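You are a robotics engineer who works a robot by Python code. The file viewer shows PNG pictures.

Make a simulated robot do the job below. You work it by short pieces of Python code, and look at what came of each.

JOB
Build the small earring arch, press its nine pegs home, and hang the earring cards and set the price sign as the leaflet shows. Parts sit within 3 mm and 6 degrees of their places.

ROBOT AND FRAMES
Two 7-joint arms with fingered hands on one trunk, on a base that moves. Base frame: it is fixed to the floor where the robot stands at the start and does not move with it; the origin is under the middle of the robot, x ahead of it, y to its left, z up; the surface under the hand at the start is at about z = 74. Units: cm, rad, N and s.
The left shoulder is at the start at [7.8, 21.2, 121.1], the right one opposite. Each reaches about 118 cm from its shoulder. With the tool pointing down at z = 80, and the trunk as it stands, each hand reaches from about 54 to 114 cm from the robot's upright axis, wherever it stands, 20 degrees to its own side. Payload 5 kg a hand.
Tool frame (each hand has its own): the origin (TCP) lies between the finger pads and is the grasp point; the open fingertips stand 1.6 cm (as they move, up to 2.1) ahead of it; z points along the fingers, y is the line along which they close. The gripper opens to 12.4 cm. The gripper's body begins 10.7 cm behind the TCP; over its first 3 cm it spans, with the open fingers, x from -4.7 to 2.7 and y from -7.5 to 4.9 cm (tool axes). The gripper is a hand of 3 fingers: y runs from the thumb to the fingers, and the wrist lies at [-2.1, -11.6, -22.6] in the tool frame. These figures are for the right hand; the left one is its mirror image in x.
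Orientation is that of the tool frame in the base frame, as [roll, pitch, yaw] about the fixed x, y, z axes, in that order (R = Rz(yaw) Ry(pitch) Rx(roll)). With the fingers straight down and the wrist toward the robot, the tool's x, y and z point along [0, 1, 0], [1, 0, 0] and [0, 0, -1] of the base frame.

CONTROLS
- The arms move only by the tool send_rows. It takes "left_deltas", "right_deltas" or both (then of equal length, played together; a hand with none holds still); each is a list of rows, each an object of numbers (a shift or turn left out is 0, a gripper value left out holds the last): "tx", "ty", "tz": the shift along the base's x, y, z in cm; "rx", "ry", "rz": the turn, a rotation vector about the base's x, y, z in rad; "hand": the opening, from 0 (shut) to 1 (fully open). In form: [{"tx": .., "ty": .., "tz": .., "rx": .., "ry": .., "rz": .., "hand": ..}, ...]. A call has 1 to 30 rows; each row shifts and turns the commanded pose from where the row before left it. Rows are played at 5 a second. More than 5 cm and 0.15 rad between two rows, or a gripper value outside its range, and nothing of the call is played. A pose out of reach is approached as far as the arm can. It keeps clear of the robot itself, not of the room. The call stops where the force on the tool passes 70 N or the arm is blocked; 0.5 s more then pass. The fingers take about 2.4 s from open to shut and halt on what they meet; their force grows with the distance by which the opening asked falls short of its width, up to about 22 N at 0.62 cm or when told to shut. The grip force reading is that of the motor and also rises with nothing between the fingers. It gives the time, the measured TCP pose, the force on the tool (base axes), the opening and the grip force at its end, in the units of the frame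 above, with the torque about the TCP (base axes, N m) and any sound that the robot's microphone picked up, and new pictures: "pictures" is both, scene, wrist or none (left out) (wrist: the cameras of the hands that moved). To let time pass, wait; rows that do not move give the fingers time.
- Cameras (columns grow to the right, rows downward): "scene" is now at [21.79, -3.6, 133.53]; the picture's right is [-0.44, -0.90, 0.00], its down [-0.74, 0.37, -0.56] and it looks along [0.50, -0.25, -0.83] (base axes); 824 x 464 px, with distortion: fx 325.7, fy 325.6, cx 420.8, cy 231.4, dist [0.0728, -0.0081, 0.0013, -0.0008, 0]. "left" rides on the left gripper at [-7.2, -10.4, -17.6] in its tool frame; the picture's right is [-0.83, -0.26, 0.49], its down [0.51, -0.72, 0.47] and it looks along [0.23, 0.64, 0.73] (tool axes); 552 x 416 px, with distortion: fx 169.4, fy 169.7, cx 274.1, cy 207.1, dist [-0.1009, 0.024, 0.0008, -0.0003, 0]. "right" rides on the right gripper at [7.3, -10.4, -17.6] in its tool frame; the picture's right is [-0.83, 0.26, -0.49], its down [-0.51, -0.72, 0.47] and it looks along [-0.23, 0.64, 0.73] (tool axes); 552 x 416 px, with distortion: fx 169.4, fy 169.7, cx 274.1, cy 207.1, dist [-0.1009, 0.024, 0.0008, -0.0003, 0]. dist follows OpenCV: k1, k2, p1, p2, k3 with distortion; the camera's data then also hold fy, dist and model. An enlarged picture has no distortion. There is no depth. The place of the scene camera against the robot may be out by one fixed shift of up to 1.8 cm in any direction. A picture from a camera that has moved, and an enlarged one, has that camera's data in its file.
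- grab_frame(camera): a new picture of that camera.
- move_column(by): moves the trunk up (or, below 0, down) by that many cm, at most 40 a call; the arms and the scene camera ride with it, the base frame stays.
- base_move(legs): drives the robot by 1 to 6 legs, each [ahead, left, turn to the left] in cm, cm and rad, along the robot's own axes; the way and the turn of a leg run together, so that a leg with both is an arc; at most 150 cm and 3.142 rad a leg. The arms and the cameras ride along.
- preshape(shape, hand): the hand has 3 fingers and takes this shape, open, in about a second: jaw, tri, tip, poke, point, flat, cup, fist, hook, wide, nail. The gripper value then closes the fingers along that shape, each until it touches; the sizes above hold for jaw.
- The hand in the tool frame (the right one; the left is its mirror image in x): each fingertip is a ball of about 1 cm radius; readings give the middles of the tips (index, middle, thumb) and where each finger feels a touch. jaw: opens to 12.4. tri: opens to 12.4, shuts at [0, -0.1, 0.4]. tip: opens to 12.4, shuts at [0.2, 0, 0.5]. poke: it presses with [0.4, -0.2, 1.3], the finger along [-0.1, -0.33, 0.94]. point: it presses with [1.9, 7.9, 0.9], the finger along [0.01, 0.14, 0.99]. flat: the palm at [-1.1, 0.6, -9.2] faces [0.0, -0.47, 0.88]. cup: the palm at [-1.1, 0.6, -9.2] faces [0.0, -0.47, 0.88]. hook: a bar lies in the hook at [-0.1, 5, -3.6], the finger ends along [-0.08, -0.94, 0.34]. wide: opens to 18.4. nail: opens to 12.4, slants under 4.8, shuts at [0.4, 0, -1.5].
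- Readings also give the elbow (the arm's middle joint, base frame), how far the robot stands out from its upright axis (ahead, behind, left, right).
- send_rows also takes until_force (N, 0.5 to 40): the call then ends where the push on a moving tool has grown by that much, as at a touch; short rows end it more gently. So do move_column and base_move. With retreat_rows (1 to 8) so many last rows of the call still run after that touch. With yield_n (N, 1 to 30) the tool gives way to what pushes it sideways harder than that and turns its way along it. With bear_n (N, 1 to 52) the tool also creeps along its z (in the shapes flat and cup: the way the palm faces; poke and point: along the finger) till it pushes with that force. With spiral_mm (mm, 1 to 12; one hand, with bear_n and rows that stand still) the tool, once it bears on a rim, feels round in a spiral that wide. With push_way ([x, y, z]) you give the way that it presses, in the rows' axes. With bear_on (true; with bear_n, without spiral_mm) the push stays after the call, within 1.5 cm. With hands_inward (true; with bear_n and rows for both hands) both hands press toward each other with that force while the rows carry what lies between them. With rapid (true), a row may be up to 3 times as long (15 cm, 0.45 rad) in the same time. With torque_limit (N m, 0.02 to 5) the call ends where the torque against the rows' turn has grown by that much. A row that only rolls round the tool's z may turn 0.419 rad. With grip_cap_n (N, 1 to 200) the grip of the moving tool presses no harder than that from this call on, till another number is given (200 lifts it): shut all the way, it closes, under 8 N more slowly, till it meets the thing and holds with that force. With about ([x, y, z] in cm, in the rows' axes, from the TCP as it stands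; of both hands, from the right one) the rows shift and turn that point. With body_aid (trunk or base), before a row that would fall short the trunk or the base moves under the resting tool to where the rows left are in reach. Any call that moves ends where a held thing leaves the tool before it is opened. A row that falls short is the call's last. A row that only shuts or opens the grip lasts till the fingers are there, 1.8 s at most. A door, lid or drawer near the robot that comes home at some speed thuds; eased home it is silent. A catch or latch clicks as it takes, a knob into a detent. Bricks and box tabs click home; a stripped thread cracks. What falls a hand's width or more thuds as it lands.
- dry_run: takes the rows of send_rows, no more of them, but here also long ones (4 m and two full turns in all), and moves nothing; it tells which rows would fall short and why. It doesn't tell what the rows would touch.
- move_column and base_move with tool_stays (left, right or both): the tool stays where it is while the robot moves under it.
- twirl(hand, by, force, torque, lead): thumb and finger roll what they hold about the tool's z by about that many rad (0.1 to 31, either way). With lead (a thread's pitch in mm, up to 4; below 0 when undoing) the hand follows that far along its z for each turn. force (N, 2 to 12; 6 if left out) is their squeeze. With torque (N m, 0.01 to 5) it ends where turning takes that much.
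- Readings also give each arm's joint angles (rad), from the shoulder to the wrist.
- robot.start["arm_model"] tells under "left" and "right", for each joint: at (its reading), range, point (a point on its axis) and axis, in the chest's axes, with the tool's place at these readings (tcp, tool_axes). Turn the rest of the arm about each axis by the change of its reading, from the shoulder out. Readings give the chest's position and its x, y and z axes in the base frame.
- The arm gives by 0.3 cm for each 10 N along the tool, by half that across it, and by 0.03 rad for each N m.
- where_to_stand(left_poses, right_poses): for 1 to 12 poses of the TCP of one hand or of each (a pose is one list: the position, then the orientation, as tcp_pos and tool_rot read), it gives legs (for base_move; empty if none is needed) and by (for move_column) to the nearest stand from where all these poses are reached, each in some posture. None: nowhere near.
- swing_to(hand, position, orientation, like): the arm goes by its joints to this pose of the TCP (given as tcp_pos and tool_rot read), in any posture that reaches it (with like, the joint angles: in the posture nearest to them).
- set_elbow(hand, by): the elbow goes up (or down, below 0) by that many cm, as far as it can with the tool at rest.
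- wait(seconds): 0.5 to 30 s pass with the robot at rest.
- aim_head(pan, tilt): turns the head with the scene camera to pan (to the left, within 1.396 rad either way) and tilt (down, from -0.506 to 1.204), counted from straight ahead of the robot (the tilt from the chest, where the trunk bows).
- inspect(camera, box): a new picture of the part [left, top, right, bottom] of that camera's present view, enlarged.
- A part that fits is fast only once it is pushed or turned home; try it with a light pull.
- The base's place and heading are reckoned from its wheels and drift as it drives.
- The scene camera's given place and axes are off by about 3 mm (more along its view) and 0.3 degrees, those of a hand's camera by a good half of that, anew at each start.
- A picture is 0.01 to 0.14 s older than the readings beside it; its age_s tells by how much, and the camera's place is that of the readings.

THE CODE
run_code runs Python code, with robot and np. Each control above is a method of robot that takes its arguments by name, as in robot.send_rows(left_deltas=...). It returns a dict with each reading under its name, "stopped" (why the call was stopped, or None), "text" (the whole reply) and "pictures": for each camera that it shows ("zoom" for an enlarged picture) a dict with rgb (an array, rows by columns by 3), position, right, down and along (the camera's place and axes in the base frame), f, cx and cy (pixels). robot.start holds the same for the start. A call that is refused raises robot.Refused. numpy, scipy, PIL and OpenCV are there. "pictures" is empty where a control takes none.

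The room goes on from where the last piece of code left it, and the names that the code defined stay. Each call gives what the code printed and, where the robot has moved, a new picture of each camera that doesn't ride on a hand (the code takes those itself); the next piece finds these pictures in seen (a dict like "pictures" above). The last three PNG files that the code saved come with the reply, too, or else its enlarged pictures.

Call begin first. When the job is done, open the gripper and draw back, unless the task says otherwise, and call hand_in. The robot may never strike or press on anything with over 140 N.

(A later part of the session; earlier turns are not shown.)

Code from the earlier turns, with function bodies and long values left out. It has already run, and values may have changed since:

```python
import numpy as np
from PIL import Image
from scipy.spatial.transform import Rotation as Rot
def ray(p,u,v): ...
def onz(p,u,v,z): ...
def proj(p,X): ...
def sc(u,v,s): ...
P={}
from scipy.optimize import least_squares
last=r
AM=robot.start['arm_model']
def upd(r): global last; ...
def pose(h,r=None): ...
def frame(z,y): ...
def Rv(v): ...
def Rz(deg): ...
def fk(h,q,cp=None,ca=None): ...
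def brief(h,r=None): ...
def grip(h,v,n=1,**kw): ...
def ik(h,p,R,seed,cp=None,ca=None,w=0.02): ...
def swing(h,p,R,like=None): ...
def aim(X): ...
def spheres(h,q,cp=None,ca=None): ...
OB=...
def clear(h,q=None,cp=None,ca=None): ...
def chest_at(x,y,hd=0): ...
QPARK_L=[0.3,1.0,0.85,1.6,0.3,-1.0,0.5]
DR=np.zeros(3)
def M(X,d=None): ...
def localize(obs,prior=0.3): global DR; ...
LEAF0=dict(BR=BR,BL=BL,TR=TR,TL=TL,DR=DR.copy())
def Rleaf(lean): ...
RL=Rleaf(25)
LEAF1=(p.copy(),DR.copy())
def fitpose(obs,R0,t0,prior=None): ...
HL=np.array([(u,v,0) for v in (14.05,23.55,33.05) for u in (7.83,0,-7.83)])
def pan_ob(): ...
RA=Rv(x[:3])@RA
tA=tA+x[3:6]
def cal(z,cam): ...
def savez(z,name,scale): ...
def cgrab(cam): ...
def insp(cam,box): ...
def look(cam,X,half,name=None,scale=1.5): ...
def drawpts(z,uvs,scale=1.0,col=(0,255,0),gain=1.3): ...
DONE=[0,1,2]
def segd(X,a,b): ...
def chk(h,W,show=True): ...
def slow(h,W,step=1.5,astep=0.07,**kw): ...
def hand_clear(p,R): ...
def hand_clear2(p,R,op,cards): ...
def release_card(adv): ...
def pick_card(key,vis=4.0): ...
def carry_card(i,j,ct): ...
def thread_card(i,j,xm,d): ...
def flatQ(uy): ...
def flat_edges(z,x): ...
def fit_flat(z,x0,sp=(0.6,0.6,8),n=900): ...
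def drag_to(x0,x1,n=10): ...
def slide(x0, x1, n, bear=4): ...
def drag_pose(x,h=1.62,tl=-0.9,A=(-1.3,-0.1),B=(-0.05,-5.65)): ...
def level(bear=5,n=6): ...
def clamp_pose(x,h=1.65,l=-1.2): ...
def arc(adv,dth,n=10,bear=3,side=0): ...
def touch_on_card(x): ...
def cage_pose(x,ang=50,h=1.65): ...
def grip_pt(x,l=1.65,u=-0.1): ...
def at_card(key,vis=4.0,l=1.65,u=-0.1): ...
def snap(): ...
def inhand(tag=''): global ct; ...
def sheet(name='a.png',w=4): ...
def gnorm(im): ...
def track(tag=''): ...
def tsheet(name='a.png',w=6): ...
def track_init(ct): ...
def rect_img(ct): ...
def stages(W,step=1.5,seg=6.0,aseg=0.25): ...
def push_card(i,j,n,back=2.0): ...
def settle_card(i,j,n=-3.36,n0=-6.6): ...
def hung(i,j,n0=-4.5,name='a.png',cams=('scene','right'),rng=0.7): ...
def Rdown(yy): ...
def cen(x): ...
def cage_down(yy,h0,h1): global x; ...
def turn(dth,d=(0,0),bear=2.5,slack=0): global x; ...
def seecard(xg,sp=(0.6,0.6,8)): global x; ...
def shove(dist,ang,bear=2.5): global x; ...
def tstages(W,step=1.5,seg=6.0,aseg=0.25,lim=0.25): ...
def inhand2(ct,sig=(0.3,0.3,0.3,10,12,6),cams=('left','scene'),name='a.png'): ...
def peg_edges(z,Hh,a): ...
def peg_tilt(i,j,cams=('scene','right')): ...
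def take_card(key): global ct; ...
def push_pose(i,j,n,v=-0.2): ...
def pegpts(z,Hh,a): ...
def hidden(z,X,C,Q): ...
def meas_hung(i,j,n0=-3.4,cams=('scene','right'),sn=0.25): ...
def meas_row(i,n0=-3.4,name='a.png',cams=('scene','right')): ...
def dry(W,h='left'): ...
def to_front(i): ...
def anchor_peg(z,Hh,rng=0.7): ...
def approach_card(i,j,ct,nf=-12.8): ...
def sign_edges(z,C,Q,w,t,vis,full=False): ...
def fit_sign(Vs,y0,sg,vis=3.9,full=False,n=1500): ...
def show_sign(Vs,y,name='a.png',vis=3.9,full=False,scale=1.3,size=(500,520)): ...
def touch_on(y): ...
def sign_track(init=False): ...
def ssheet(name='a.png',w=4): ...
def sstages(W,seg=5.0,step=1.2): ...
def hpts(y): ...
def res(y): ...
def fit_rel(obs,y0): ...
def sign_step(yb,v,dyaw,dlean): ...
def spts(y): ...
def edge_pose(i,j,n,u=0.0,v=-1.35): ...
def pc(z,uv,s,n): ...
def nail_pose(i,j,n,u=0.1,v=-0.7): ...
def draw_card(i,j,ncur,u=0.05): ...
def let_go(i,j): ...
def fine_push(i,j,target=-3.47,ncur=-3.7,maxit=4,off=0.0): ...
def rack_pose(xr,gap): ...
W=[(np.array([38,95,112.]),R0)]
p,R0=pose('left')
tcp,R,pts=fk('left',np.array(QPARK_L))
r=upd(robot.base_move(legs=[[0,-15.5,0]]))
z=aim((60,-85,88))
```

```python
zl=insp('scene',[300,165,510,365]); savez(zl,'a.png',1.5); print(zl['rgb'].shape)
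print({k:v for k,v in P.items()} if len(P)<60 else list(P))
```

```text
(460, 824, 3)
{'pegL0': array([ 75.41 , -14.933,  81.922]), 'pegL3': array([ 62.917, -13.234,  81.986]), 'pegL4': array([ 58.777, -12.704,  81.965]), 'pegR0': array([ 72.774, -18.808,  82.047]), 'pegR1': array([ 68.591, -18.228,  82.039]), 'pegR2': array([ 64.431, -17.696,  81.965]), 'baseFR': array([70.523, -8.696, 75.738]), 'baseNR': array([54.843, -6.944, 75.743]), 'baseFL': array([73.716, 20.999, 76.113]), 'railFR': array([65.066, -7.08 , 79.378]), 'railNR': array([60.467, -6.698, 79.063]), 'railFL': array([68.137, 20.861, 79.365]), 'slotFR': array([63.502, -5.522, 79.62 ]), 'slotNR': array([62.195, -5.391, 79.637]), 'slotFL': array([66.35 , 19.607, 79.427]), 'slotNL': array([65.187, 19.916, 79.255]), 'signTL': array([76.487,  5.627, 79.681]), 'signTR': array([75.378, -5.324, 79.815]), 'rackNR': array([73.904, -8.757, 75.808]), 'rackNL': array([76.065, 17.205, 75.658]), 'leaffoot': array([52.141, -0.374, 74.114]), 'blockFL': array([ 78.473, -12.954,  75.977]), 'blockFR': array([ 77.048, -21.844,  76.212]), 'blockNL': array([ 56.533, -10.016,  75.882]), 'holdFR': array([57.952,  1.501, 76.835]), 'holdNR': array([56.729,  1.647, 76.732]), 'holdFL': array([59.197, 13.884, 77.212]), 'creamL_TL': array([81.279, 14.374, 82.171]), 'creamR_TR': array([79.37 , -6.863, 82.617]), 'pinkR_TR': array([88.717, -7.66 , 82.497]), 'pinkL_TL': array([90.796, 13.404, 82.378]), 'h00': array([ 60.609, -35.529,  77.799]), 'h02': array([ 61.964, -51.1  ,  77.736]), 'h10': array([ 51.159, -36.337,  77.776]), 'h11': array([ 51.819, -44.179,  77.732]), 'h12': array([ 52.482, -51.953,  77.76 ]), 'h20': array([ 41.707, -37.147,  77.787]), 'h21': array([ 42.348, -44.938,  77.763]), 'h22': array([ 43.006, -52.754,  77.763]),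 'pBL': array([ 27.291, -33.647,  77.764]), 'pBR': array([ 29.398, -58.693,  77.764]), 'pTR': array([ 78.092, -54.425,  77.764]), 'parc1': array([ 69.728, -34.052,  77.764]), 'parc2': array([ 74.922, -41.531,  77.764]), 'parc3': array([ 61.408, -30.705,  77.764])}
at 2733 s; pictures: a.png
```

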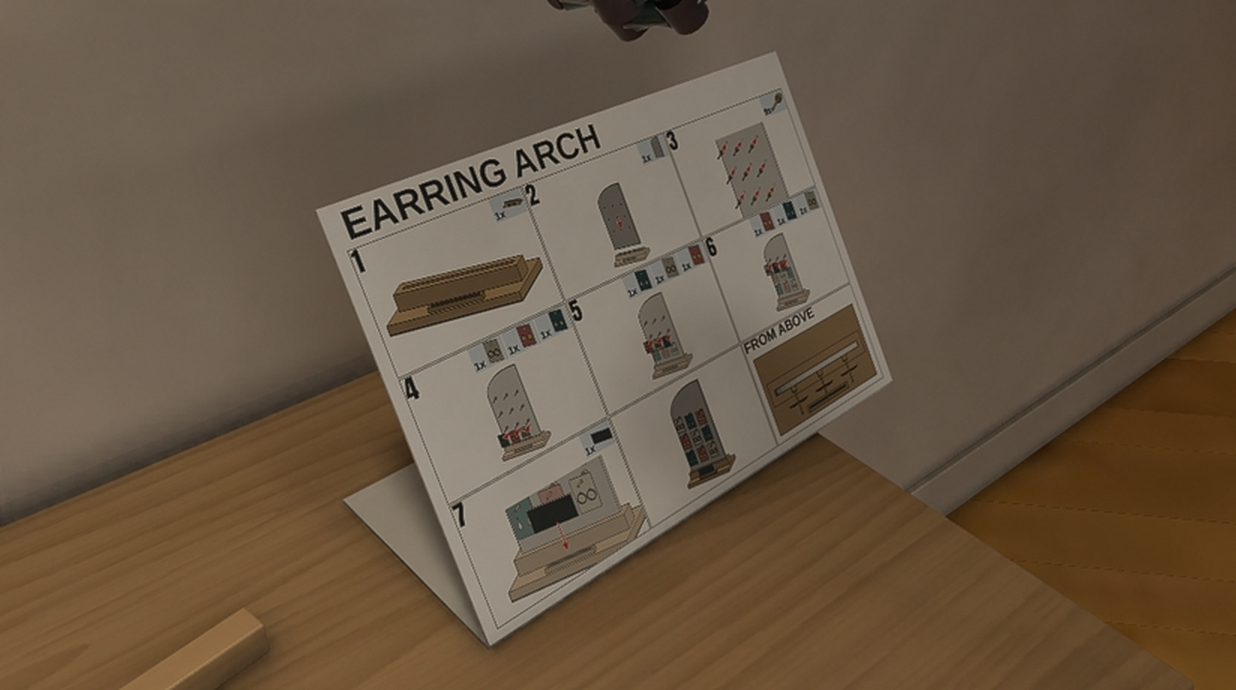

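```python
# leaflet model in its own frame: origin mid bottom edge; e_l (left), e_n (away), z
bl,br,tl,tr=[LEAF0[k] for k in ('BL','BR','TL','TR')]
print(np.linalg.norm(bl-br),np.linalg.norm(tl-tr),np.linalg.norm(tl-bl),np.linalg.norm(tr-br))
LM={'BL':[0,21,0.15],'BR':[0,-21,0.15],'TL':[14.2,21,26.6],'TR':[14.2,-21,26.6],'FL':[18.4,21,0.1],'FR':[18.4,-21,0.1]}
def leafpts(x): return {k:Rz(np.degrees(x[2]))@np.array(v)+[x[0],x[1],74] for k,v in LM.items()}
def fit_leaf(obs,x0):
    def f(x):
        L=leafpts(x);o=[]
        for z,s,k,uv in obs:
            p,d=ray(z,*sc(*uv,s));v=L[k]-p;o+=list(v-d*(v@d))
        return np.array(o)
    s=least_squares(f,x0);print(s.x[:2].round(2),np.degrees(s.x[2]).round(2),'res',s.fun.reshape(-1,3).round(2).tolist());return s.x
xl=fit_leaf([(zl,1.5,'BL',(490,645)),(zl,1.5,'BR',(891,380)),(zl,1.5,'TL',(317,209)),(zl,1.5,'TR',(777,51)),(zl,1.5,'FL',(343,500))],[52,-84,-0.12])
print({k:v.round(1) for k,v in leafpts(xl).items()})
print(onz(zl,*sc(490,645,1.5),74.1),onz(zl,*sc(891,380,1.5),74.1),onz(zl,*sc(343,500,1.5),74.1))
z=aim((62,5,88)); savez(z,'a.png',1.5)
zz=insp('scene',[300,100,560,360]);savez(zz,'b.png',1.5)
```

```text
41.9398818495609 41.21310204187126 29.91140825925023 30.313244622765666
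[ 50.69 -85.44] -5.3 res [[0.17, 0.11, 0.07], [0.26, 0.22, -0.1], [-0.1, -0.13, -0.04], [-0.1, -0.07, -0.01], [-0.23, -0.13, -0.18]]
{'BL': array([ 52.6, -64.5,  74.2]), 'BR': array([  48.8, -106.3,   74.2]), 'TL': array([ 66.8, -65.8, 100.6]), 'TR': array([  62.9, -107.7,  100.6]), 'FL': array([ 71. , -66.2,  74.1]), 'FR': array([  67.1, -108. ,   74.1])}
[ 52.444 -64.625  74.1  ] [  48.595 -106.76    74.1  ] [ 71.372 -66.196  74.1  ]
at 2735 s; pictures: scene, a.png, b.png
```

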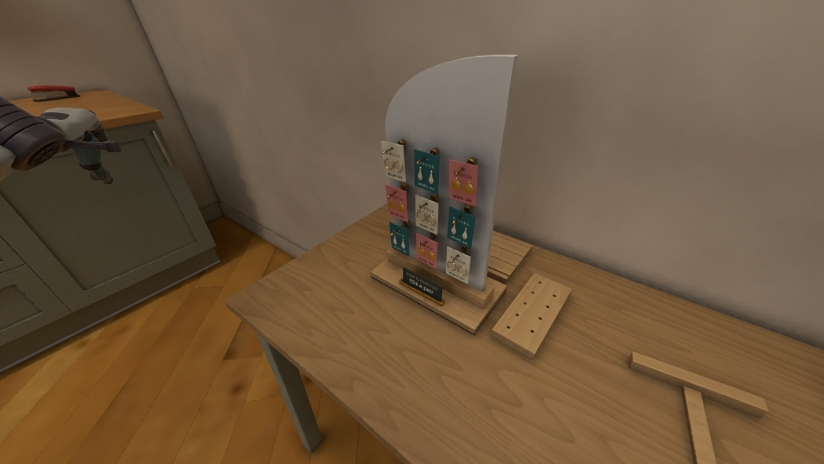

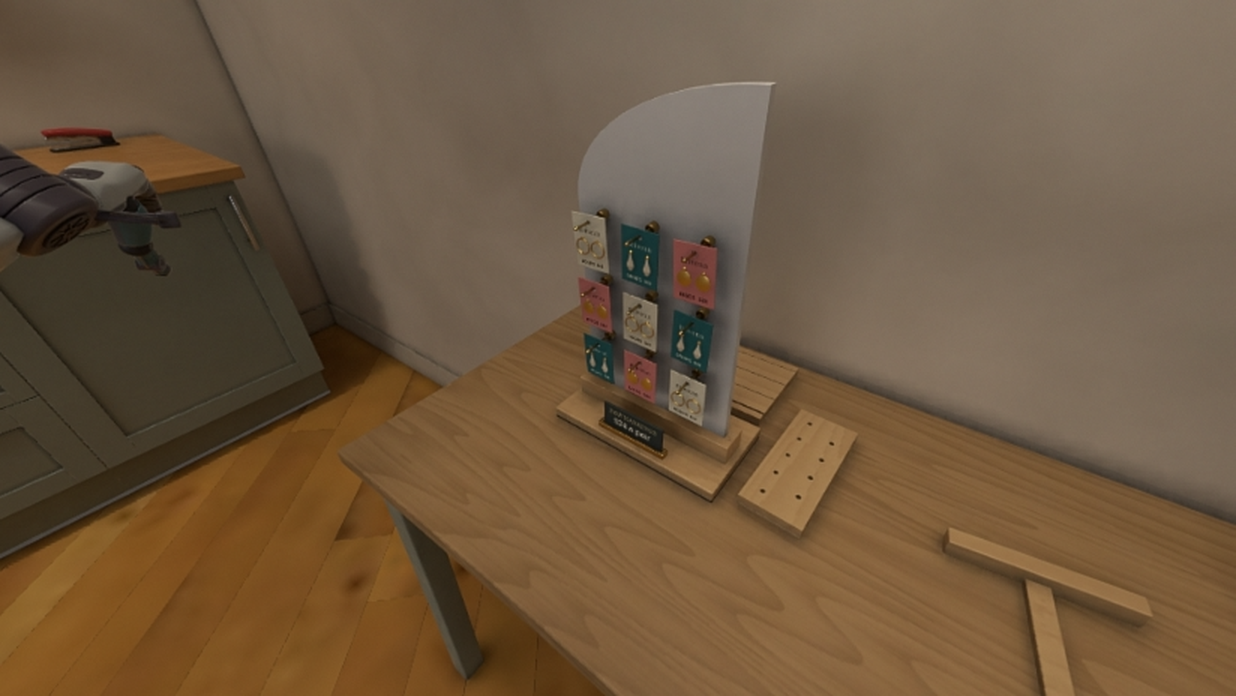

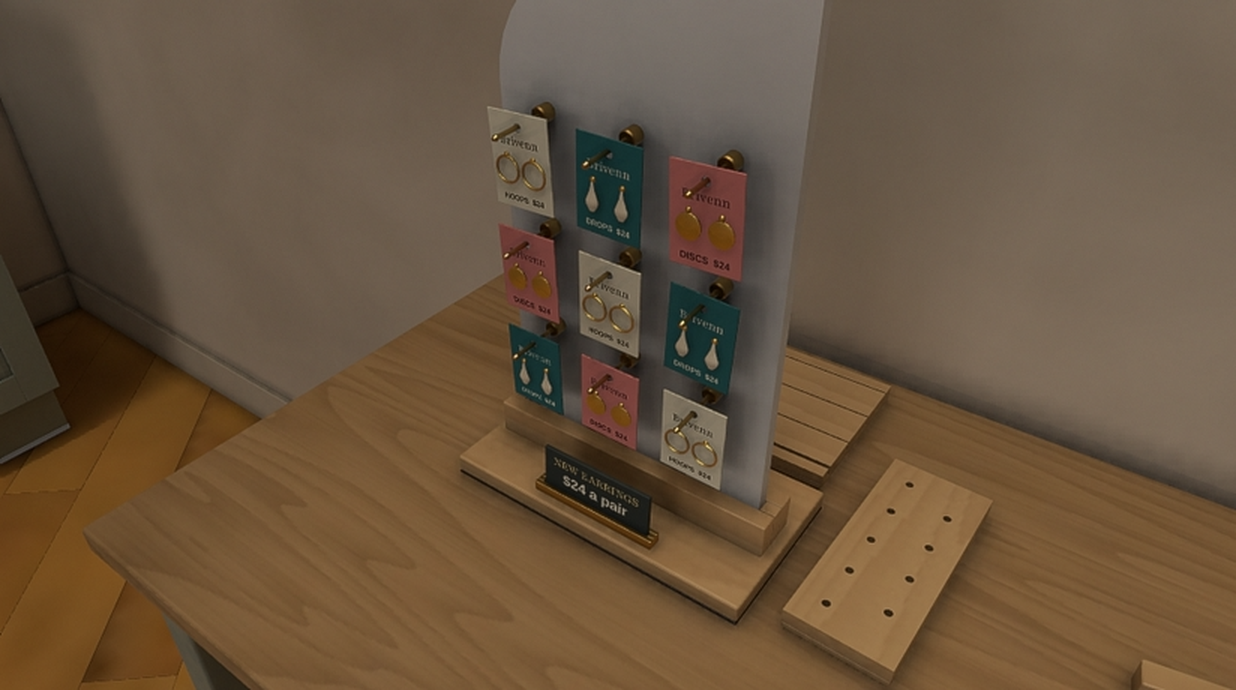

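```python
for k,uv in [('blockFL',(896,459)),('blockFR',(993,501)),('blockNL',(781,611)),('baseNR',(738,612)),('baseFR',(823,495)),('rackNR',(824,480))]:
    print(k,onz(zz,*sc(*uv,1.5),P[k][2]).round(2),M(P[k]).round(2))
print('baseNL',onz(zz,*sc(461,455,1.5),75.75).round(2),'table NL',onz(zz,*sc(84,528,1.5),74).round(2))
DRold=DR.copy()
localize([(zz,1.5,'blockFL',(896,459)),(zz,1.5,'blockFR',(993,501)),(zz,1.5,'blockNL',(781,611)),(zz,1.5,'baseNR',(738,612)),(zz,1.5,'baseFR',(823,495))])
for k in ('BL','BR','TL','TR'): print(k,M(LEAF0[k]).round(1))
def Minv(X,d): return Rz(-np.degrees(d[2]))@(np.array(X,float)-[60+d[0],-25+d[1],0])+[60,-25,0]
print('orig grip now',M(Minv(LEAF0['grip'][0],LEAF0['DR'])).round(2))
print('park grip now',M(Minv(LEAF1[0],LEAF1[1])).round(2))
```

```text
blockFL [ 78.49 -16.16  75.98] [ 78.66 -14.28  75.98]
blockFR [ 76.68 -25.    76.21] [ 77.08 -23.15  76.21]
blockNL [ 56.55 -12.29  75.88] [ 56.78 -10.96  75.88]
baseNR [54.97 -9.34 75.74] [55.14 -7.86 75.74]
baseFR [ 70.78 -11.45  75.74] [70.79 -9.89 75.74]
rackNR [ 72.66 -10.98  75.81] [ 74.17 -10.01  75.81]
baseNL [59.67 20.51 75.75] table NL [37.18 45.85 74.  ]
drift [-0.48 -2.47] -2.15 rms 0.096
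BL [41.5 40.5 74.1]
BR [34.8 -0.9 74.1]
TL [ 55.4  37.2 100.4]
TR [ 49.   -3.5 100.7]
orig grip now [50.58 18.58 97.58]
park grip now [ 63.35 -86.97  97.75]
at 2735 s; pictures: none, as the robot has not moved
```

```python
print(HL,DONE)
tips={}
T=[[(516,357),(590,391),(679,429)],[(506,258),(590,286),(682,325)],[(494,139),(586,166),(688,194)]]
C=[[(556,329),(629,362),(711,396)],[(550,229),(630,257),(721,289)],[(543,112),(631,134),(731,160)]]
print([ (k,(RA@HL[k]+tA).round(1)) for k in range(9)])
print(proj(zz,HL@RA.T+tA)*1.5)
```

```text
[[ 7.8  14.05  0.  ]
 [ 0.   14.05  0.  ]
 [-7.8  14.05  0.  ]
 [ 7.8  23.55  0.  ]
 [ 0.   23.55  0.  ]
 [-7.8  23.55  0.  ]
 [ 7.8  33.05  0.  ]
 [ 0.   33.05  0.  ]
 [-7.8  33.05  0.  ]] [0, 1, 2, 3, 4, 6, 7, 5, 8]
[(0, array([65. , 12.8, 90.4])), (1, array([63.9,  5.1, 90.4])), (2, array([62.8, -2.6, 90.4])), (3, array([64.8, 12.9, 99.9])), (4, array([63.8,  5.1, 99.9])), (5, array([62.7, -2.6, 99.9])), (6, array([ 64.7,  12.9, 109.4])), (7, array([ 63.6,   5.2, 109.4])), (8, array([ 62.6,  -2.6, 109.4]))]
[[553.696 320.052]
 [627.722 350.234]
 [710.024 383.789]
 [548.917 221.777]
 [628.807 248.828]
 [718.413 279.168]
 [543.324 106.778]
 [630.088 129.086]
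 [728.42  154.368]]
at 2735 s; pictures: none, as the robot has not moved
```

```python
ob=[]
for i in range(3):
    for j in range(3):
        ob.append((zz,1.5,HL[3*i+j]-[0,0.25,6.0],T[i][j])); ob.append((zz,1.5,HL[3*i+j]-[0,0,0.5],C[i][j]))
RA2,tA2=fitpose(ob,RA,tA,prior=np.array([30,30,0.5,0.01,0.01,1.0]))
print(tA2,np.degrees(np.arctan2(RA2[0,0],RA2[1,0])))
RAold,tAold=RA.copy(),tA.copy();RA,tA=RA2,tA2;pan_ob()
print([(RA@(HL[k]-[0,0,6.1])+tA).round(1) for k in range(9)])
# grips
Lp=leafpts(xl);yawp=np.degrees(xl[2])
def leaf_grip(x,lean=28):
    Q=Rz(np.degrees(x[2])+7.0)
    return Rz(np.degrees(x[2]))@np.array([12.6,0,23.55])+[x[0],x[1],74],Q
# original grip relative to the leaflet
g0=Minv(LEAF0['grip'][0],LEAF0['DR']);mid0=(LEAF0['BL']+LEAF0['BR'])/2
print('grip rel',Rz(7)@(g0-mid0))
print(Rleaf(0).round(3),LEAF0['grip'][1].round(3))
```

```text
rms 0.205 drot [-0.13  0.13 -0.01] dt [-0.28 -0.68 -0.06]
[63.828  4.372 76.316] 7.81460909658681
[array([58.7, 13. , 90.3]), array([57.6,  5.3, 90.3]), array([56.6, -2.4, 90.3]), array([58.6, 13.1, 99.8]), array([57.5,  5.3, 99.8]), array([56.4, -2.4, 99.8]), array([ 58.4,  13.1, 109.3]), array([ 57.4,   5.4, 109.3]), array([ 56.3,  -2.3, 109.3])]
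grip rel [12.489  0.793 23.48 ]
[[ 0.122  0.872 -0.474]
 [ 0.993 -0.107  0.058]
 [ 0.    -0.477 -0.879]] [[ 0.309  0.873 -0.377]
 [ 0.874 -0.104  0.474]
 [ 0.375 -0.476 -0.795]]
at 2735 s; pictures: none, as the robot has not moved
```

```python
def leafR(yaw,roll,lean=28):
    a=np.radians(lean);n=np.array([np.cos(a),0,-np.sin(a)]);u=np.array([np.sin(a),0,np.cos(a)])
    return Rz(yaw)@Rv(n*np.radians(roll))@frame(-u,n)
def leafG(x,off=0,depth=3.3):
    a=np.radians(28.1);L=30.1-depth
    return Rz(np.degrees(x[2]))@np.array([L*np.sin(a),off,L*np.cos(a)])+[x[0],x[1],74]
print((leafR(-7,25)-RL).round(2))
xf=np.array([38.15-1.3,19.8+1.2,np.radians(-8.5)])
print(leafG(xl),leafG(xf))
print(AM['right']['range'])
def pegclear2(h,q,cp=None,ca=None):
    return min((round(float(segd(c,RA@HL[k]+tA,RA@(HL[k]-[0,0,6.1])+tA)-r_-0.3),1),n,k) for c,r_,n in spheres(h,q,cp,ca) for k in range(9))
for roll in (0,12,25):
  for off in (0,3):
    q,e=ik('right',leafG(xl,off),leafR(yawp,roll),[2.02,1.02,-1.4,0.83,1.83,-1.46,0.16]);print('roll',roll,'off',off,'park',q.round(2),round(e,3))
    for by in (-24.5,-10):
        cp,ca=chest_at(-15,by,-0.026)
        q,e=ik('right',leafG(xf,off),leafR(-8.5,roll),[2.06,-0.15,-1.56,1.32,1.35,-1.23,1.86],cp,ca);print('    final',by,q.round(2),round(e,3),pegclear2('right',q,cp,ca),clear('right',q,cp,ca)['panel'])
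```

```text
[[-0.    0.    0.01]
 [ 0.   -0.   -0.  ]
 [ 0.    0.01 -0.  ]]
[ 63.261 -86.603  97.641] [49.334 19.134 97.641]
[[-1.15192, 2.96706], [-0.40143, 2.56563], [-2.56563, 2.56563], [0.03491, 2.51327], [-2.86234, 2.86234], [-2.00713, 2.00713], [-3.00197, 3.00197]]
roll 0 off 0 park [ 2.17  1.03 -1.49  1.07  1.52 -1.52  0.11] 0.0
    final -24.5 [ 2.24 -0.4  -1.57  0.96  1.52 -1.58  1.48] 0.005 (2.6, 'pip', 3) (5.9, 'knuck')
    final -10 [ 2.24 -0.06 -1.57  1.4   1.52 -1.58  1.59] 0.0 (2.7, 'pip', 3) (5.9, 'knuck')
roll 0 off 3 park [ 2.16  1.02 -1.49  1.13  1.51 -1.53  0.18] 0.0
    final -24.5 [ 2.23 -0.4  -1.57  0.97  1.51 -1.51  1.51] 0.096 (3.8, 'knuck', 6) (6.2, 'knuck')
    final -10 [ 2.23 -0.13 -1.57  1.31  1.52 -1.59  1.56] 0.0 (5.1, 'knuck', 6) (6.2, 'knuck')
roll 12 off 0 park [ 2.13  1.04 -1.44  0.99  1.66 -1.51  0.13] 0.0
    final -24.5 [ 2.19 -0.28 -1.53  1.16  1.45 -1.45  1.68] 0.0 (1.9, 'knuck', 6) (6.0, 'knuck')
    final -10 [ 2.2   0.04 -1.54  1.54  1.47 -1.44  1.74] 0.0 (1.9, 'knuck', 6) (6.0, 'knuck')
roll 12 off 3 park [ 2.13  1.04 -1.44  1.06  1.66 -1.5   0.2 ] 0.0
    final -24.5 [ 2.19 -0.36 -1.53  1.04  1.45 -1.44  1.64] 0.0 (3.7, 'knuck', 6) (6.0, 'knuck')
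    final -10 [ 2.2  -0.03 -1.54  1.46  1.46 -1.45  1.73] 0.0 (3.7, 'knuck', 6) (6.0, 'knuck')
roll 25 off 0 park [ 2.08  1.05 -1.38  0.91  1.82 -1.5   0.16] 0.0
    final -24.5 [ 2.15 -0.17 -1.52  1.34  1.36 -1.29  1.9 ] 0.0 (1.7, 'knuck', 3) (6.4, 'knuck')
    final -10 [ 2.14  0.14 -1.52  1.67  1.36 -1.3   1.92] 0.0 (1.7, 'knuck', 3) (6.4, 'knuck')
roll 25 off 3 park [ 2.07  1.06 -1.38  0.99  1.82 -1.48  0.23] 0.0
    final -24.5 [ 2.15 -0.24 -1.52  1.24  1.36 -1.28  1.87] 0.0 (2.5, 'knuck', 3) (6.4, 'knuck')
    final -10 [ 2.14  0.07 -1.52  1.6   1.36 -1.3   1.92] 0.0 (2.5, 'knuck', 3) (6.4, 'knuck')
at 2735 s; pictures: none, as the robot has not moved
```

```python
upd(robot.preshape(shape='jaw',hand='right'))
grip('right',0.4,2,grip_cap_n=200)
Gp=leafG(xl,2.5);Rp=leafR(yawp,0);up=-Rp[:,2]
Lp=leafpts(xl);OB['leaf']=(Lp['BR'],Lp['BL']-Lp['BR'],Lp['TR']-Lp['BR'])
p,R0=pose('right')
W=[(np.array([58,-80,114.]),Rv(Rot.from_matrix(Rp@R0.T).as_rotvec()*0.7)@R0),(Gp+up*9,Rp)]
chk('right',W);dry(W,'right')
aim((60,-85,95))
```

```text
[ 2.3   1.17 -1.35  1.32  1.71 -1.61  0.34] 0.0 {}
[ 2.27  0.88 -1.49  0.87  1.51 -1.62  0.06] 0.0 {'leaf': (8.4, 'pip'), 'wall': (7.5, 'knuck')}
6 every row is in reach
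right fingertips at the last pose, as now bent (base frame): [[70.5, -84.1, 103.6], [70.3, -86.4, 103.6], [64.4, -84.3, 106.9]]
at 2740 s; pictures: scene
```

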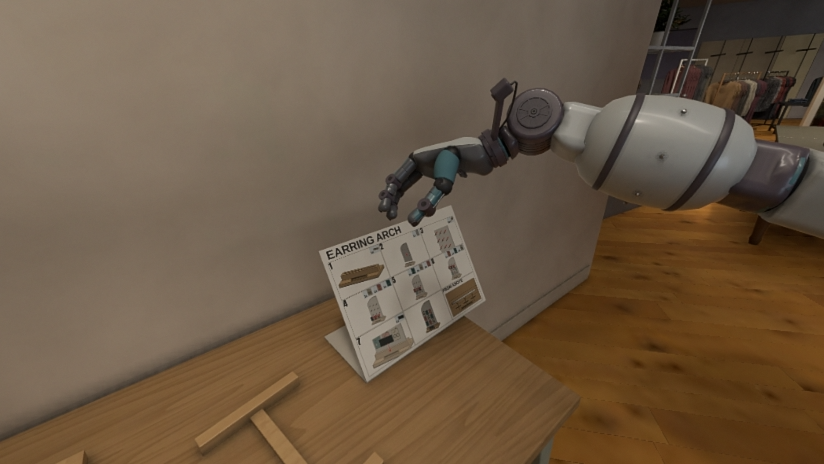

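```python
W=[(np.array([56,-80,113.]),Rv(Rot.from_matrix(Rp@R0.T).as_rotvec()*0.8)@R0),(Gp+up*7.5,Rp)]
slow('right',W,2.0,0.09)
z1=look('scene',Gp+up*3,70,'a.png',1.2)
z2=look('right',Gp+up*3,130,'b.png',1.5)
im=drawpts(z2,[proj(z2,np.linspace(Lp['TL'],Lp['TR'],43))],1.5);Image.fromarray(im).save('b.png')
```

```text
R p[ 66.89 -84.44 104.35] rot[-2.653  0.004  1.476] F[-0.8, -0.8, -0.1] M[-0.03, -0.01, 0.02] op4.92 gf0.1 q[ 2.22  0.91 -1.44  0.92  1.48 -1.62  0.08]
at 2744 s; pictures: scene, a.png, b.png
```

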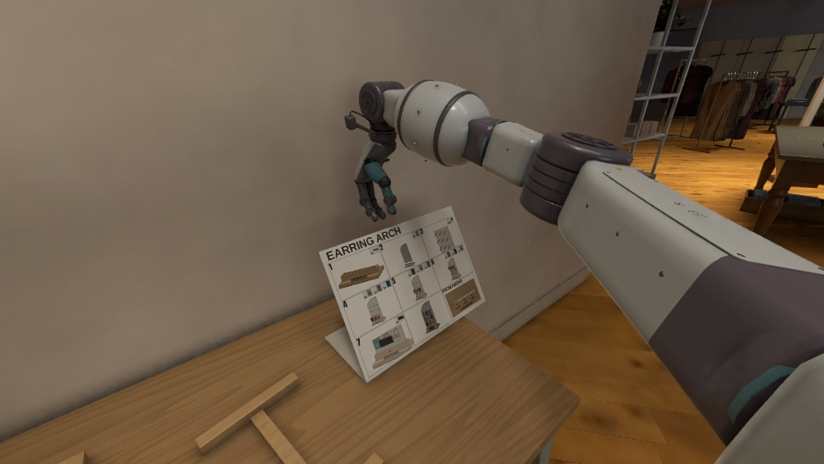

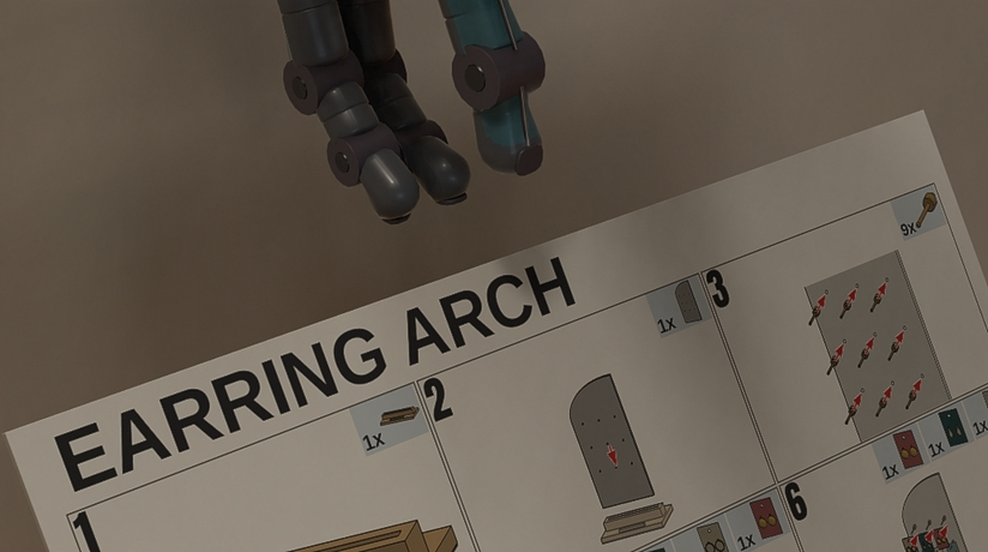

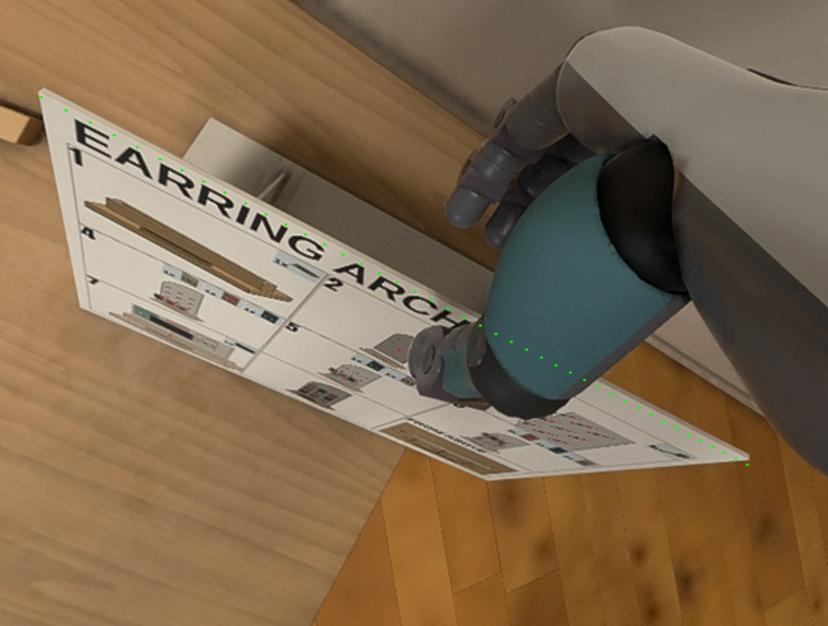

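```python
Gp2=Gp+Rp[:,1]*0.3
r=slow('right',[(Gp2,Rp)],1.0,until_force=3)
if not r['stopped']:
    r=grip('right',0.12,2);brief('right')
    r=grip('right',0.0,4);brief('right');print(last['right_fingertips'])
z2=look('right',Gp+up*3,130,'b.png',1.5)
```

```text
R p[ 63.73 -84.09  97.43] rot[-2.657 -0.001  1.486] F[0.7, 1.0, 0.1] M[0.04, 0.06, -0.02] op4.92 gf0.2 q[ 2.11  1.02 -1.41  1.11  1.48 -1.54  0.15]
R p[ 63.74 -84.09  97.42] rot[-2.657 -0.001  1.486] F[0.7, -0.5, -0.7] M[0.03, 0.04, 0.0] op1.53 gf0.1 q[ 2.11  1.02 -1.41  1.11  1.48 -1.54  0.15]
R p[ 63.79 -84.18  97.43] rot[-2.657 -0.002  1.484] F[-0.3, -0.6, 0.6] M[-0.03, -0.04, -0.07] op0.04 gf22.0 q[ 2.11  1.02 -1.41  1.12  1.48 -1.54  0.16] right_touch:[[1.03, 0.02, 0.47], [-1.51, 0.12, 0.47], [0.12, -0.24, 0.22]]
[[0.98, 0.67, 0.46], [-1.48, 0.76, 0.41], [0.14, -0.98, 0.35]]
at 2752 s; pictures: scene, b.png
```

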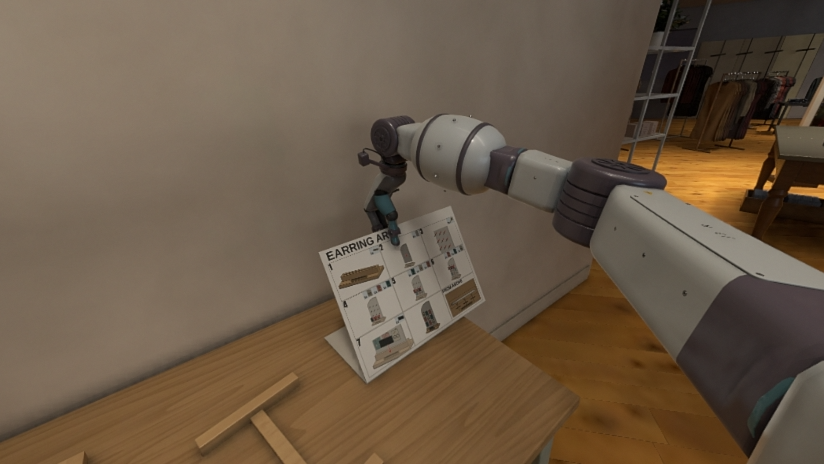

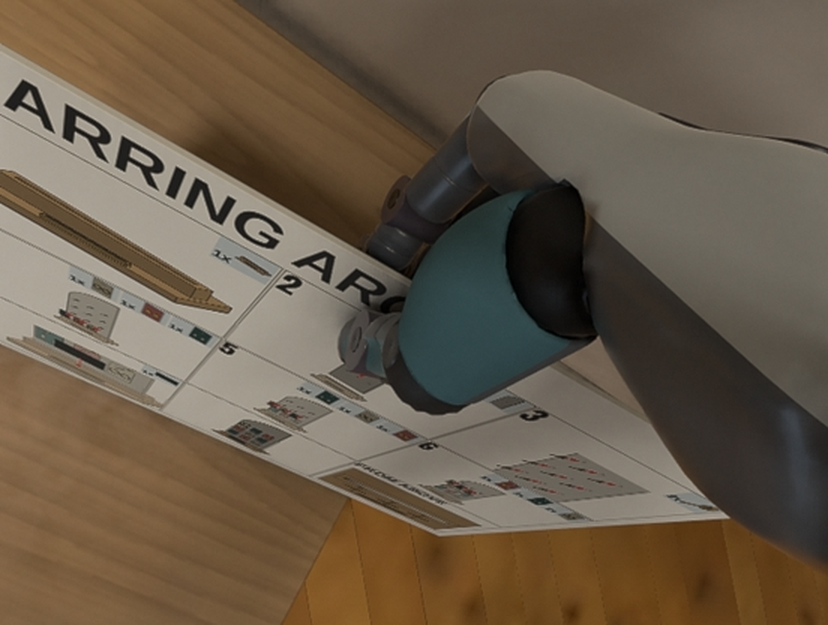

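```python
p,R0=pose('right')
r=slow('right',[(p+[-2.5,0.2,1.5],R0),(p+[-4.5,0.4,3.5],R0),(p+[-5,0.5,5.5],R0)],0.6)
r=upd(robot.wait(seconds=1.0));brief('right')
z1=insp('scene',[290,180,520,400]);savez(z1,'a.png',1.5)
```

```text
R p[ 58.74 -83.61 102.95] rot[-2.652 -0.004  1.484] F[0.0, -0.2, -2.6] M[0.01, -0.04, 0.02] op0.03 gf21.6 q[ 2.13  1.11 -1.36  1.28  1.48 -1.63  0.22] right_touch:[[0.97, 0.0, 0.57], [-1.62, 0.08, 0.51], [0.13, -0.36, 0.18]]
R p[ 58.75 -83.63 102.95] rot[-2.651 -0.001  1.484] F[0.2, -0.2, -1.7] M[0.04, -0.08, -0.01] op0.03 gf22.3 q[ 2.13  1.11 -1.36  1.28  1.48 -1.63  0.22] right_touch:[[0.99, -0.02, 0.51], [-1.59, 0.16, 0.56], [0.09, -0.32, 0.27]]
at 2756 s; pictures: scene, a.png
```

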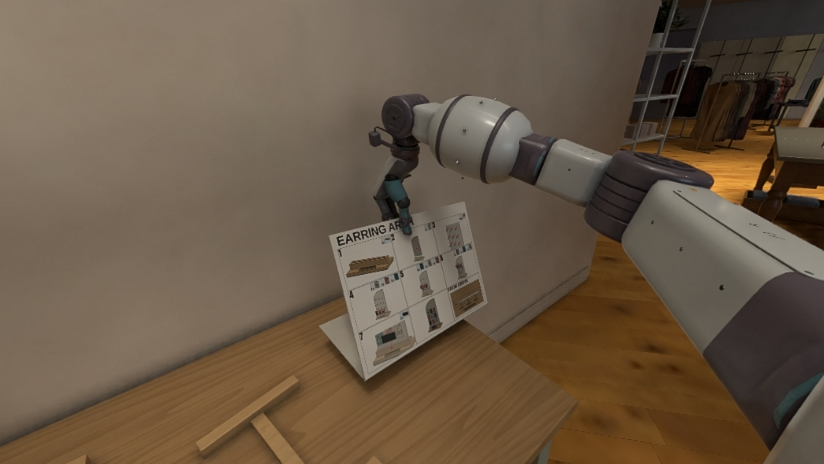

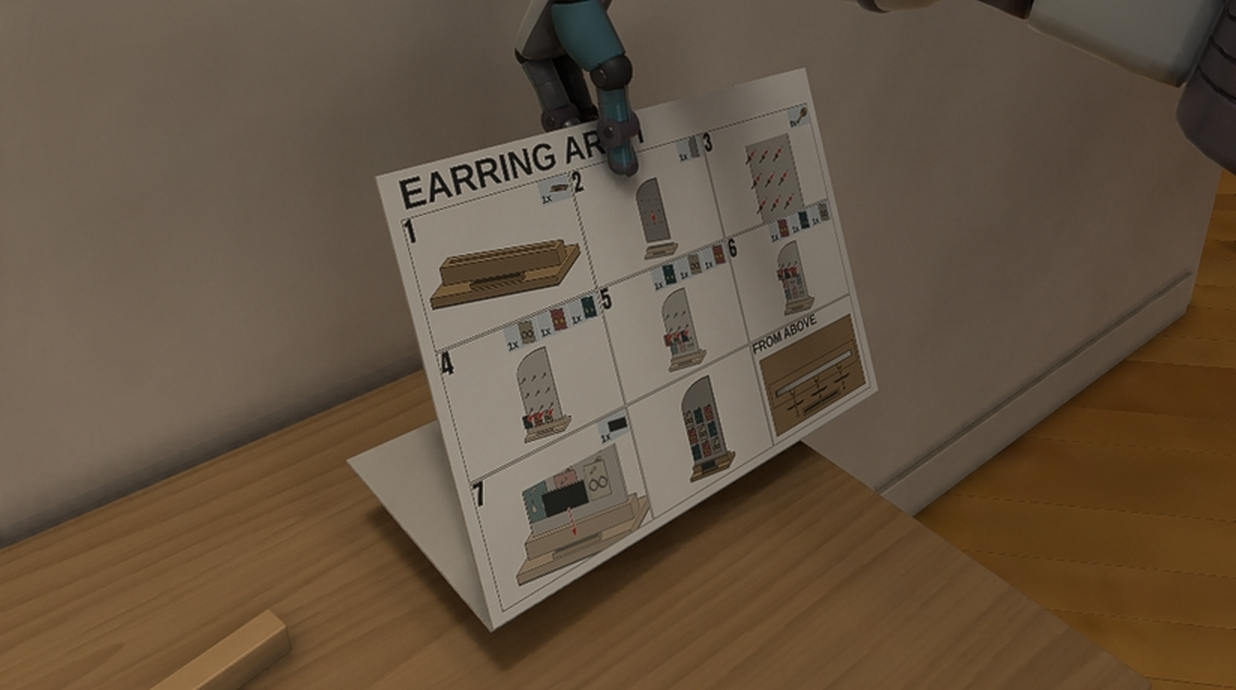

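```python
LMg=np.array([12.6,2.5,23.5])
def fit_hang(z,s,obs):
    p,R0=pose('right')
    Rg=R0@Rp.T@Rz(yawp)
    def pts(x): return {k:Rv(x[:3])@Rg@(np.array(v)-LMg)+p+x[3:] for k,v in LM.items()}
    def f(x):
        L=pts(x);o=[]
        for k,uv in obs.items():
            a,d=ray(z,*sc(*uv,s));v=L[k]-a;o+=list(v-d*(v@d))
        return np.r_[o,x[3:]*0.5]
    s_=least_squares(f,np.zeros(6));L=pts(s_.x)
    print(np.degrees(s_.x[:3]).round(1),s_.x[3:].round(2),'rms',np.sqrt((s_.fun**2).mean()*3).round(2));print({k:v.round(1).tolist() for k,v in L.items()});return {k:v-p for k,v in L.items()}
HG=fit_hang(z1,1.5,{'TL':(376,177),'TR':(806,68),'BL':(493,630),'BR':(877,390),'FL':(346,461)})
print({k:v.round(1).tolist() for k,v in HG.items()})
```

```text
[ 3.7 -6.   0.1] [-0.38  0.21 -0.12] rms 0.25
{'BL': [49.8, -62.4, 79.8], 'BR': [46.4, -104.1, 76.7], 'TL': [61.1, -65.4, 107.4], 'TR': [57.7, -107.1, 104.3], 'FL': [68.0, -64.0, 81.5], 'FR': [64.6, -105.7, 78.4]}
{'BL': [-9.0, 21.2, -23.1], 'BR': [-12.4, -20.5, -26.3], 'TL': [2.4, 18.3, 4.5], 'TR': [-1.0, -23.5, 1.4], 'FL': [9.3, 19.6, -21.4], 'FR': [5.9, -22.1, -24.5]}
at 2756 s; pictures: none, as the robot has not moved
```

```python
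p,R0=pose('right')
Rc=Rz(-3)@Rv(Rp[:,1]*np.radians(-4.0))@R0
print((Rc@R0.T@HG['BL']).round(1),(Rc@R0.T@HG['BR']).round(1))
W=[(np.array([53,-82,108.]),Rc),(np.array([46,-65,108.]),Rc),(np.array([41,-45,108.]),Rc)]
chk('right',W);dry(W+[(np.array([39,-20,108.]),Rc)],'right')
```

```text
[ -8.7  20.  -24.3] [-13.  -21.8 -24.9]
[ 2.19  1.2  -1.35  1.49  1.46 -1.75  0.34] 0.0 {'leaf': (2.0, 'pip')}
[ 2.2   1.2  -1.33  1.91  1.55 -1.79  0.76] 0.0 {'leaf': (8.6, 'pip')}
[ 2.22  0.95 -1.34  2.12  1.63 -1.82  1.25] 0.0 {}
15 every row is in reach
right fingertips at the last pose, as now bent (base frame): [[39.6, -19.1, 107.3], [39.4, -21.6, 107.3], [38.1, -19.9, 108.2]]
at 2756 s; pictures: scene
```

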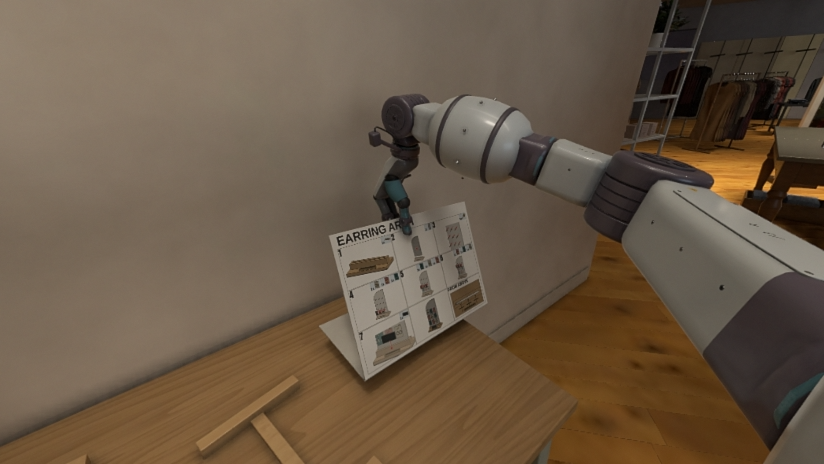

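```python
r=slow('right',W,1.2,0.02)
z=aim((45,-35,90));savez(z,'a.png',1.5)
```

```text
R p[ 40.94 -44.91 108.1 ] rot[-2.652  0.061  1.458] F[-0.2, -0.1, -2.4] M[0.02, -0.07, -0.02] op0.11 gf22.0 q[ 2.16  0.94 -1.29  2.13  1.6  -1.84  1.25] right_touch:[[1.0, -0.02, 0.52], [-1.45, 0.23, 0.42], [0.09, -0.32, 0.25]]
at 2766 s; pictures: scene, a.png
```

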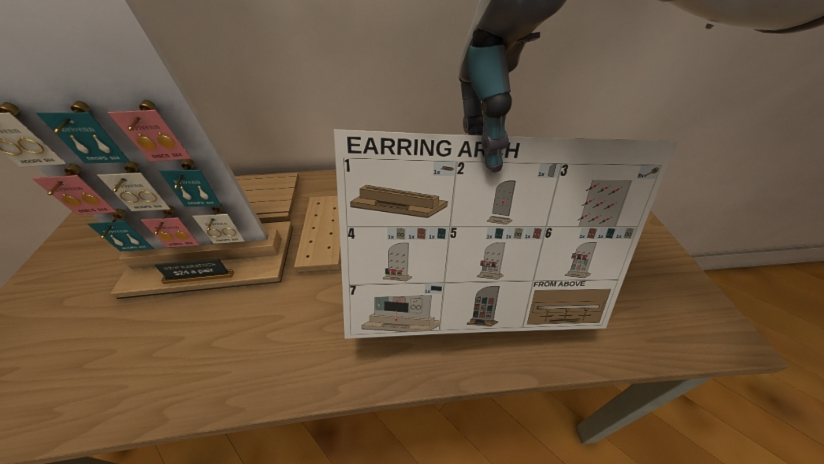

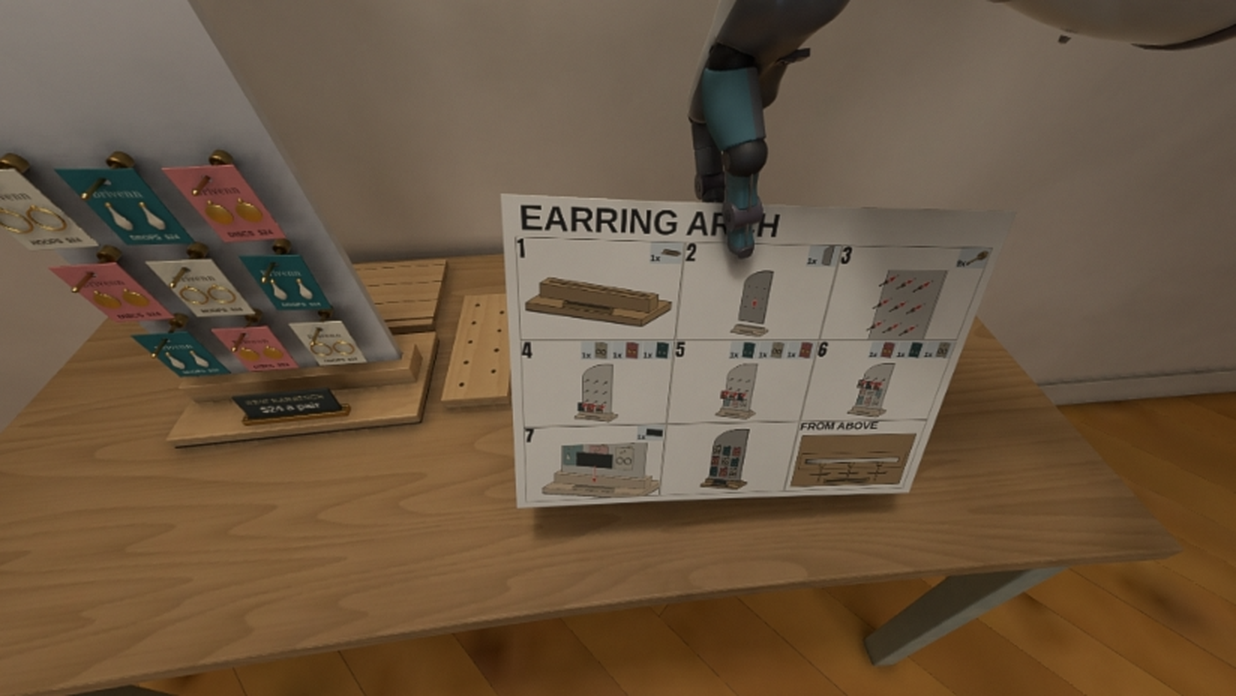

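```python
z=cal(z,'scene') if False else cgrab('scene')
HG=fit_hang(z,1.5,{'TL':(501,194),'TR':(1017,212),'BL':(518,508),'BR':(909,492)})
z1=insp('scene',[440,278,620,335]);savez(z1,'a.png',1.5)
z2=insp('scene',[455,280,515,332]);savez(z2,'b.png',1.3)
```

```text
[ 8.7 -7.3 -2.4] [-0.42  0.31 -0.61] rms 0.2
{'BL': [33.7, -22.3, 85.0], 'BR': [27.4, -63.6, 80.5], 'TL': [44.4, -27.0, 112.6], 'TR': [38.1, -68.3, 108.1], 'FL': [51.8, -25.3, 86.9], 'FR': [45.4, -66.6, 82.4]}
at 2766 s; pictures: a.png, b.png
```

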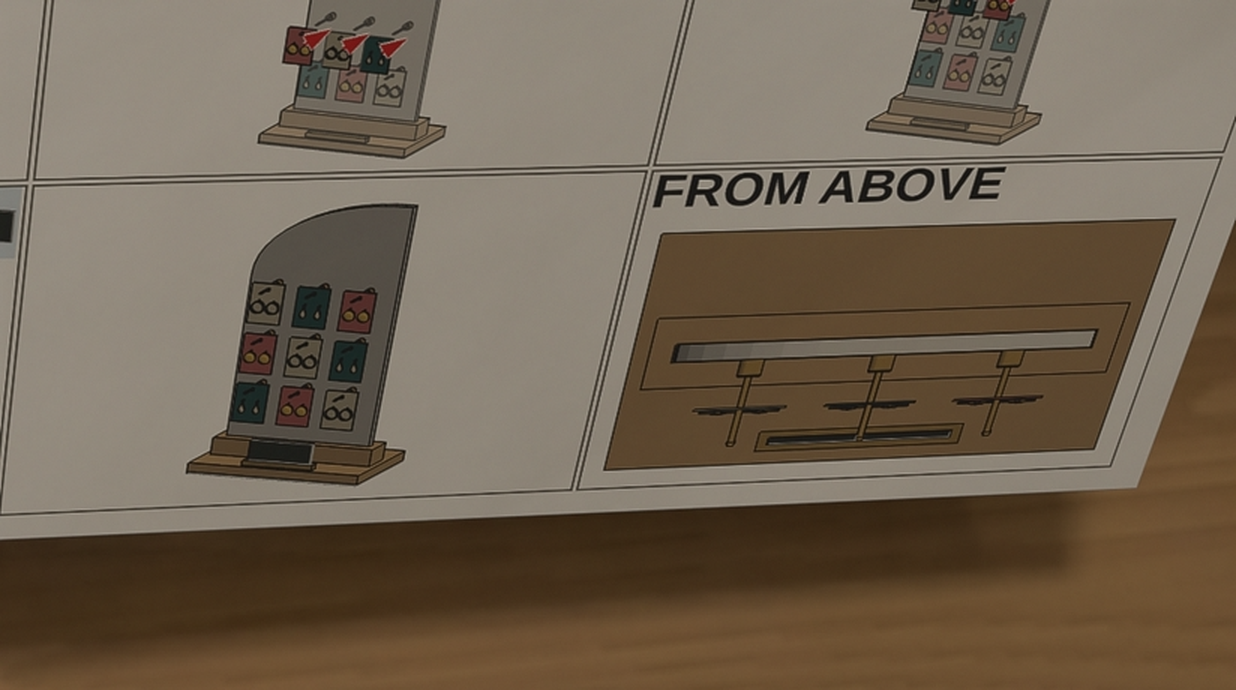

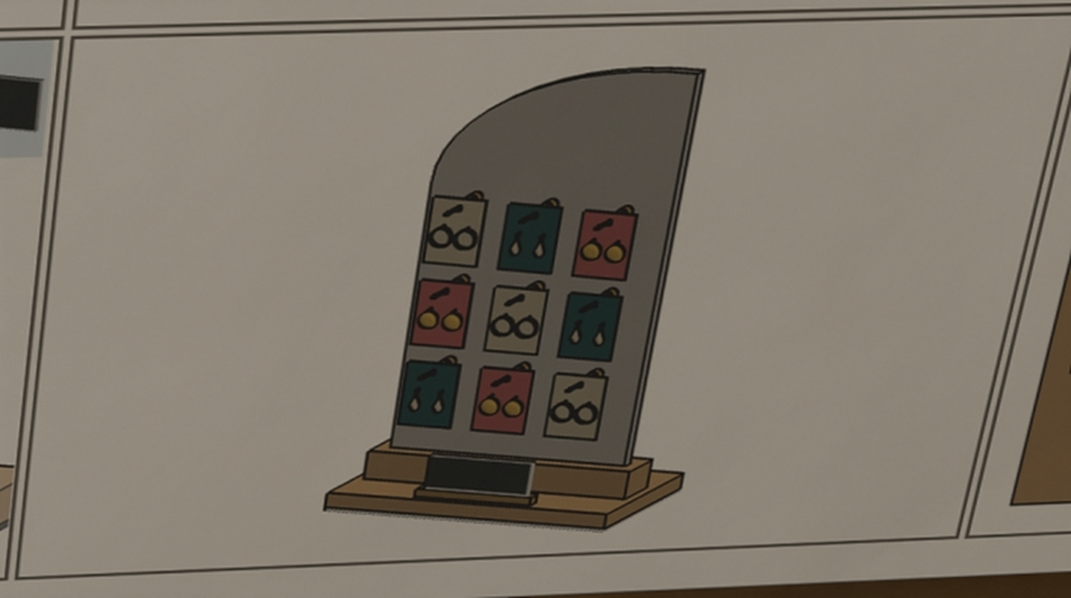

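```python
r=slow('right',[(np.array([40,-25,109.]),Rc)],1.6,0.02)
r=upd(robot.base_move(legs=[[0,15,0]]));print(r['stopped'],last['robot x, y, heading']);brief('right')
z=aim((45,8,90));z=cgrab('scene');savez(z,'a.png',1.5)
```

```text
R p[ 40.17 -25.27 109.16] rot[-2.649  0.058  1.467] F[0.1, 0.2, -2.7] M[0.02, -0.07, 0.02] op0.02 gf21.6 q[ 2.3   0.55 -1.45  2.04  1.67 -1.75  1.56] right_touch:[[0.97, -0.06, 0.5], [-1.39, 0.1, 0.54], [0.12, -0.31, 0.21]]
None [-15.1, -9.61, -0.023]
R p[ 40.71  -9.9  108.96] rot[-2.65   0.055  1.468] F[0.1, -0.4, -3.6] M[-0.02, -0.05, -0.02] op0.0 gf22.7 q[ 2.3   0.55 -1.45  2.04  1.67 -1.75  1.56] right_touch:[[0.98, -0.01, 0.49], [-1.4, -0.01, 0.6], [0.04, -0.29, 0.21]]
at 2773 s; pictures: scene, a.png
```

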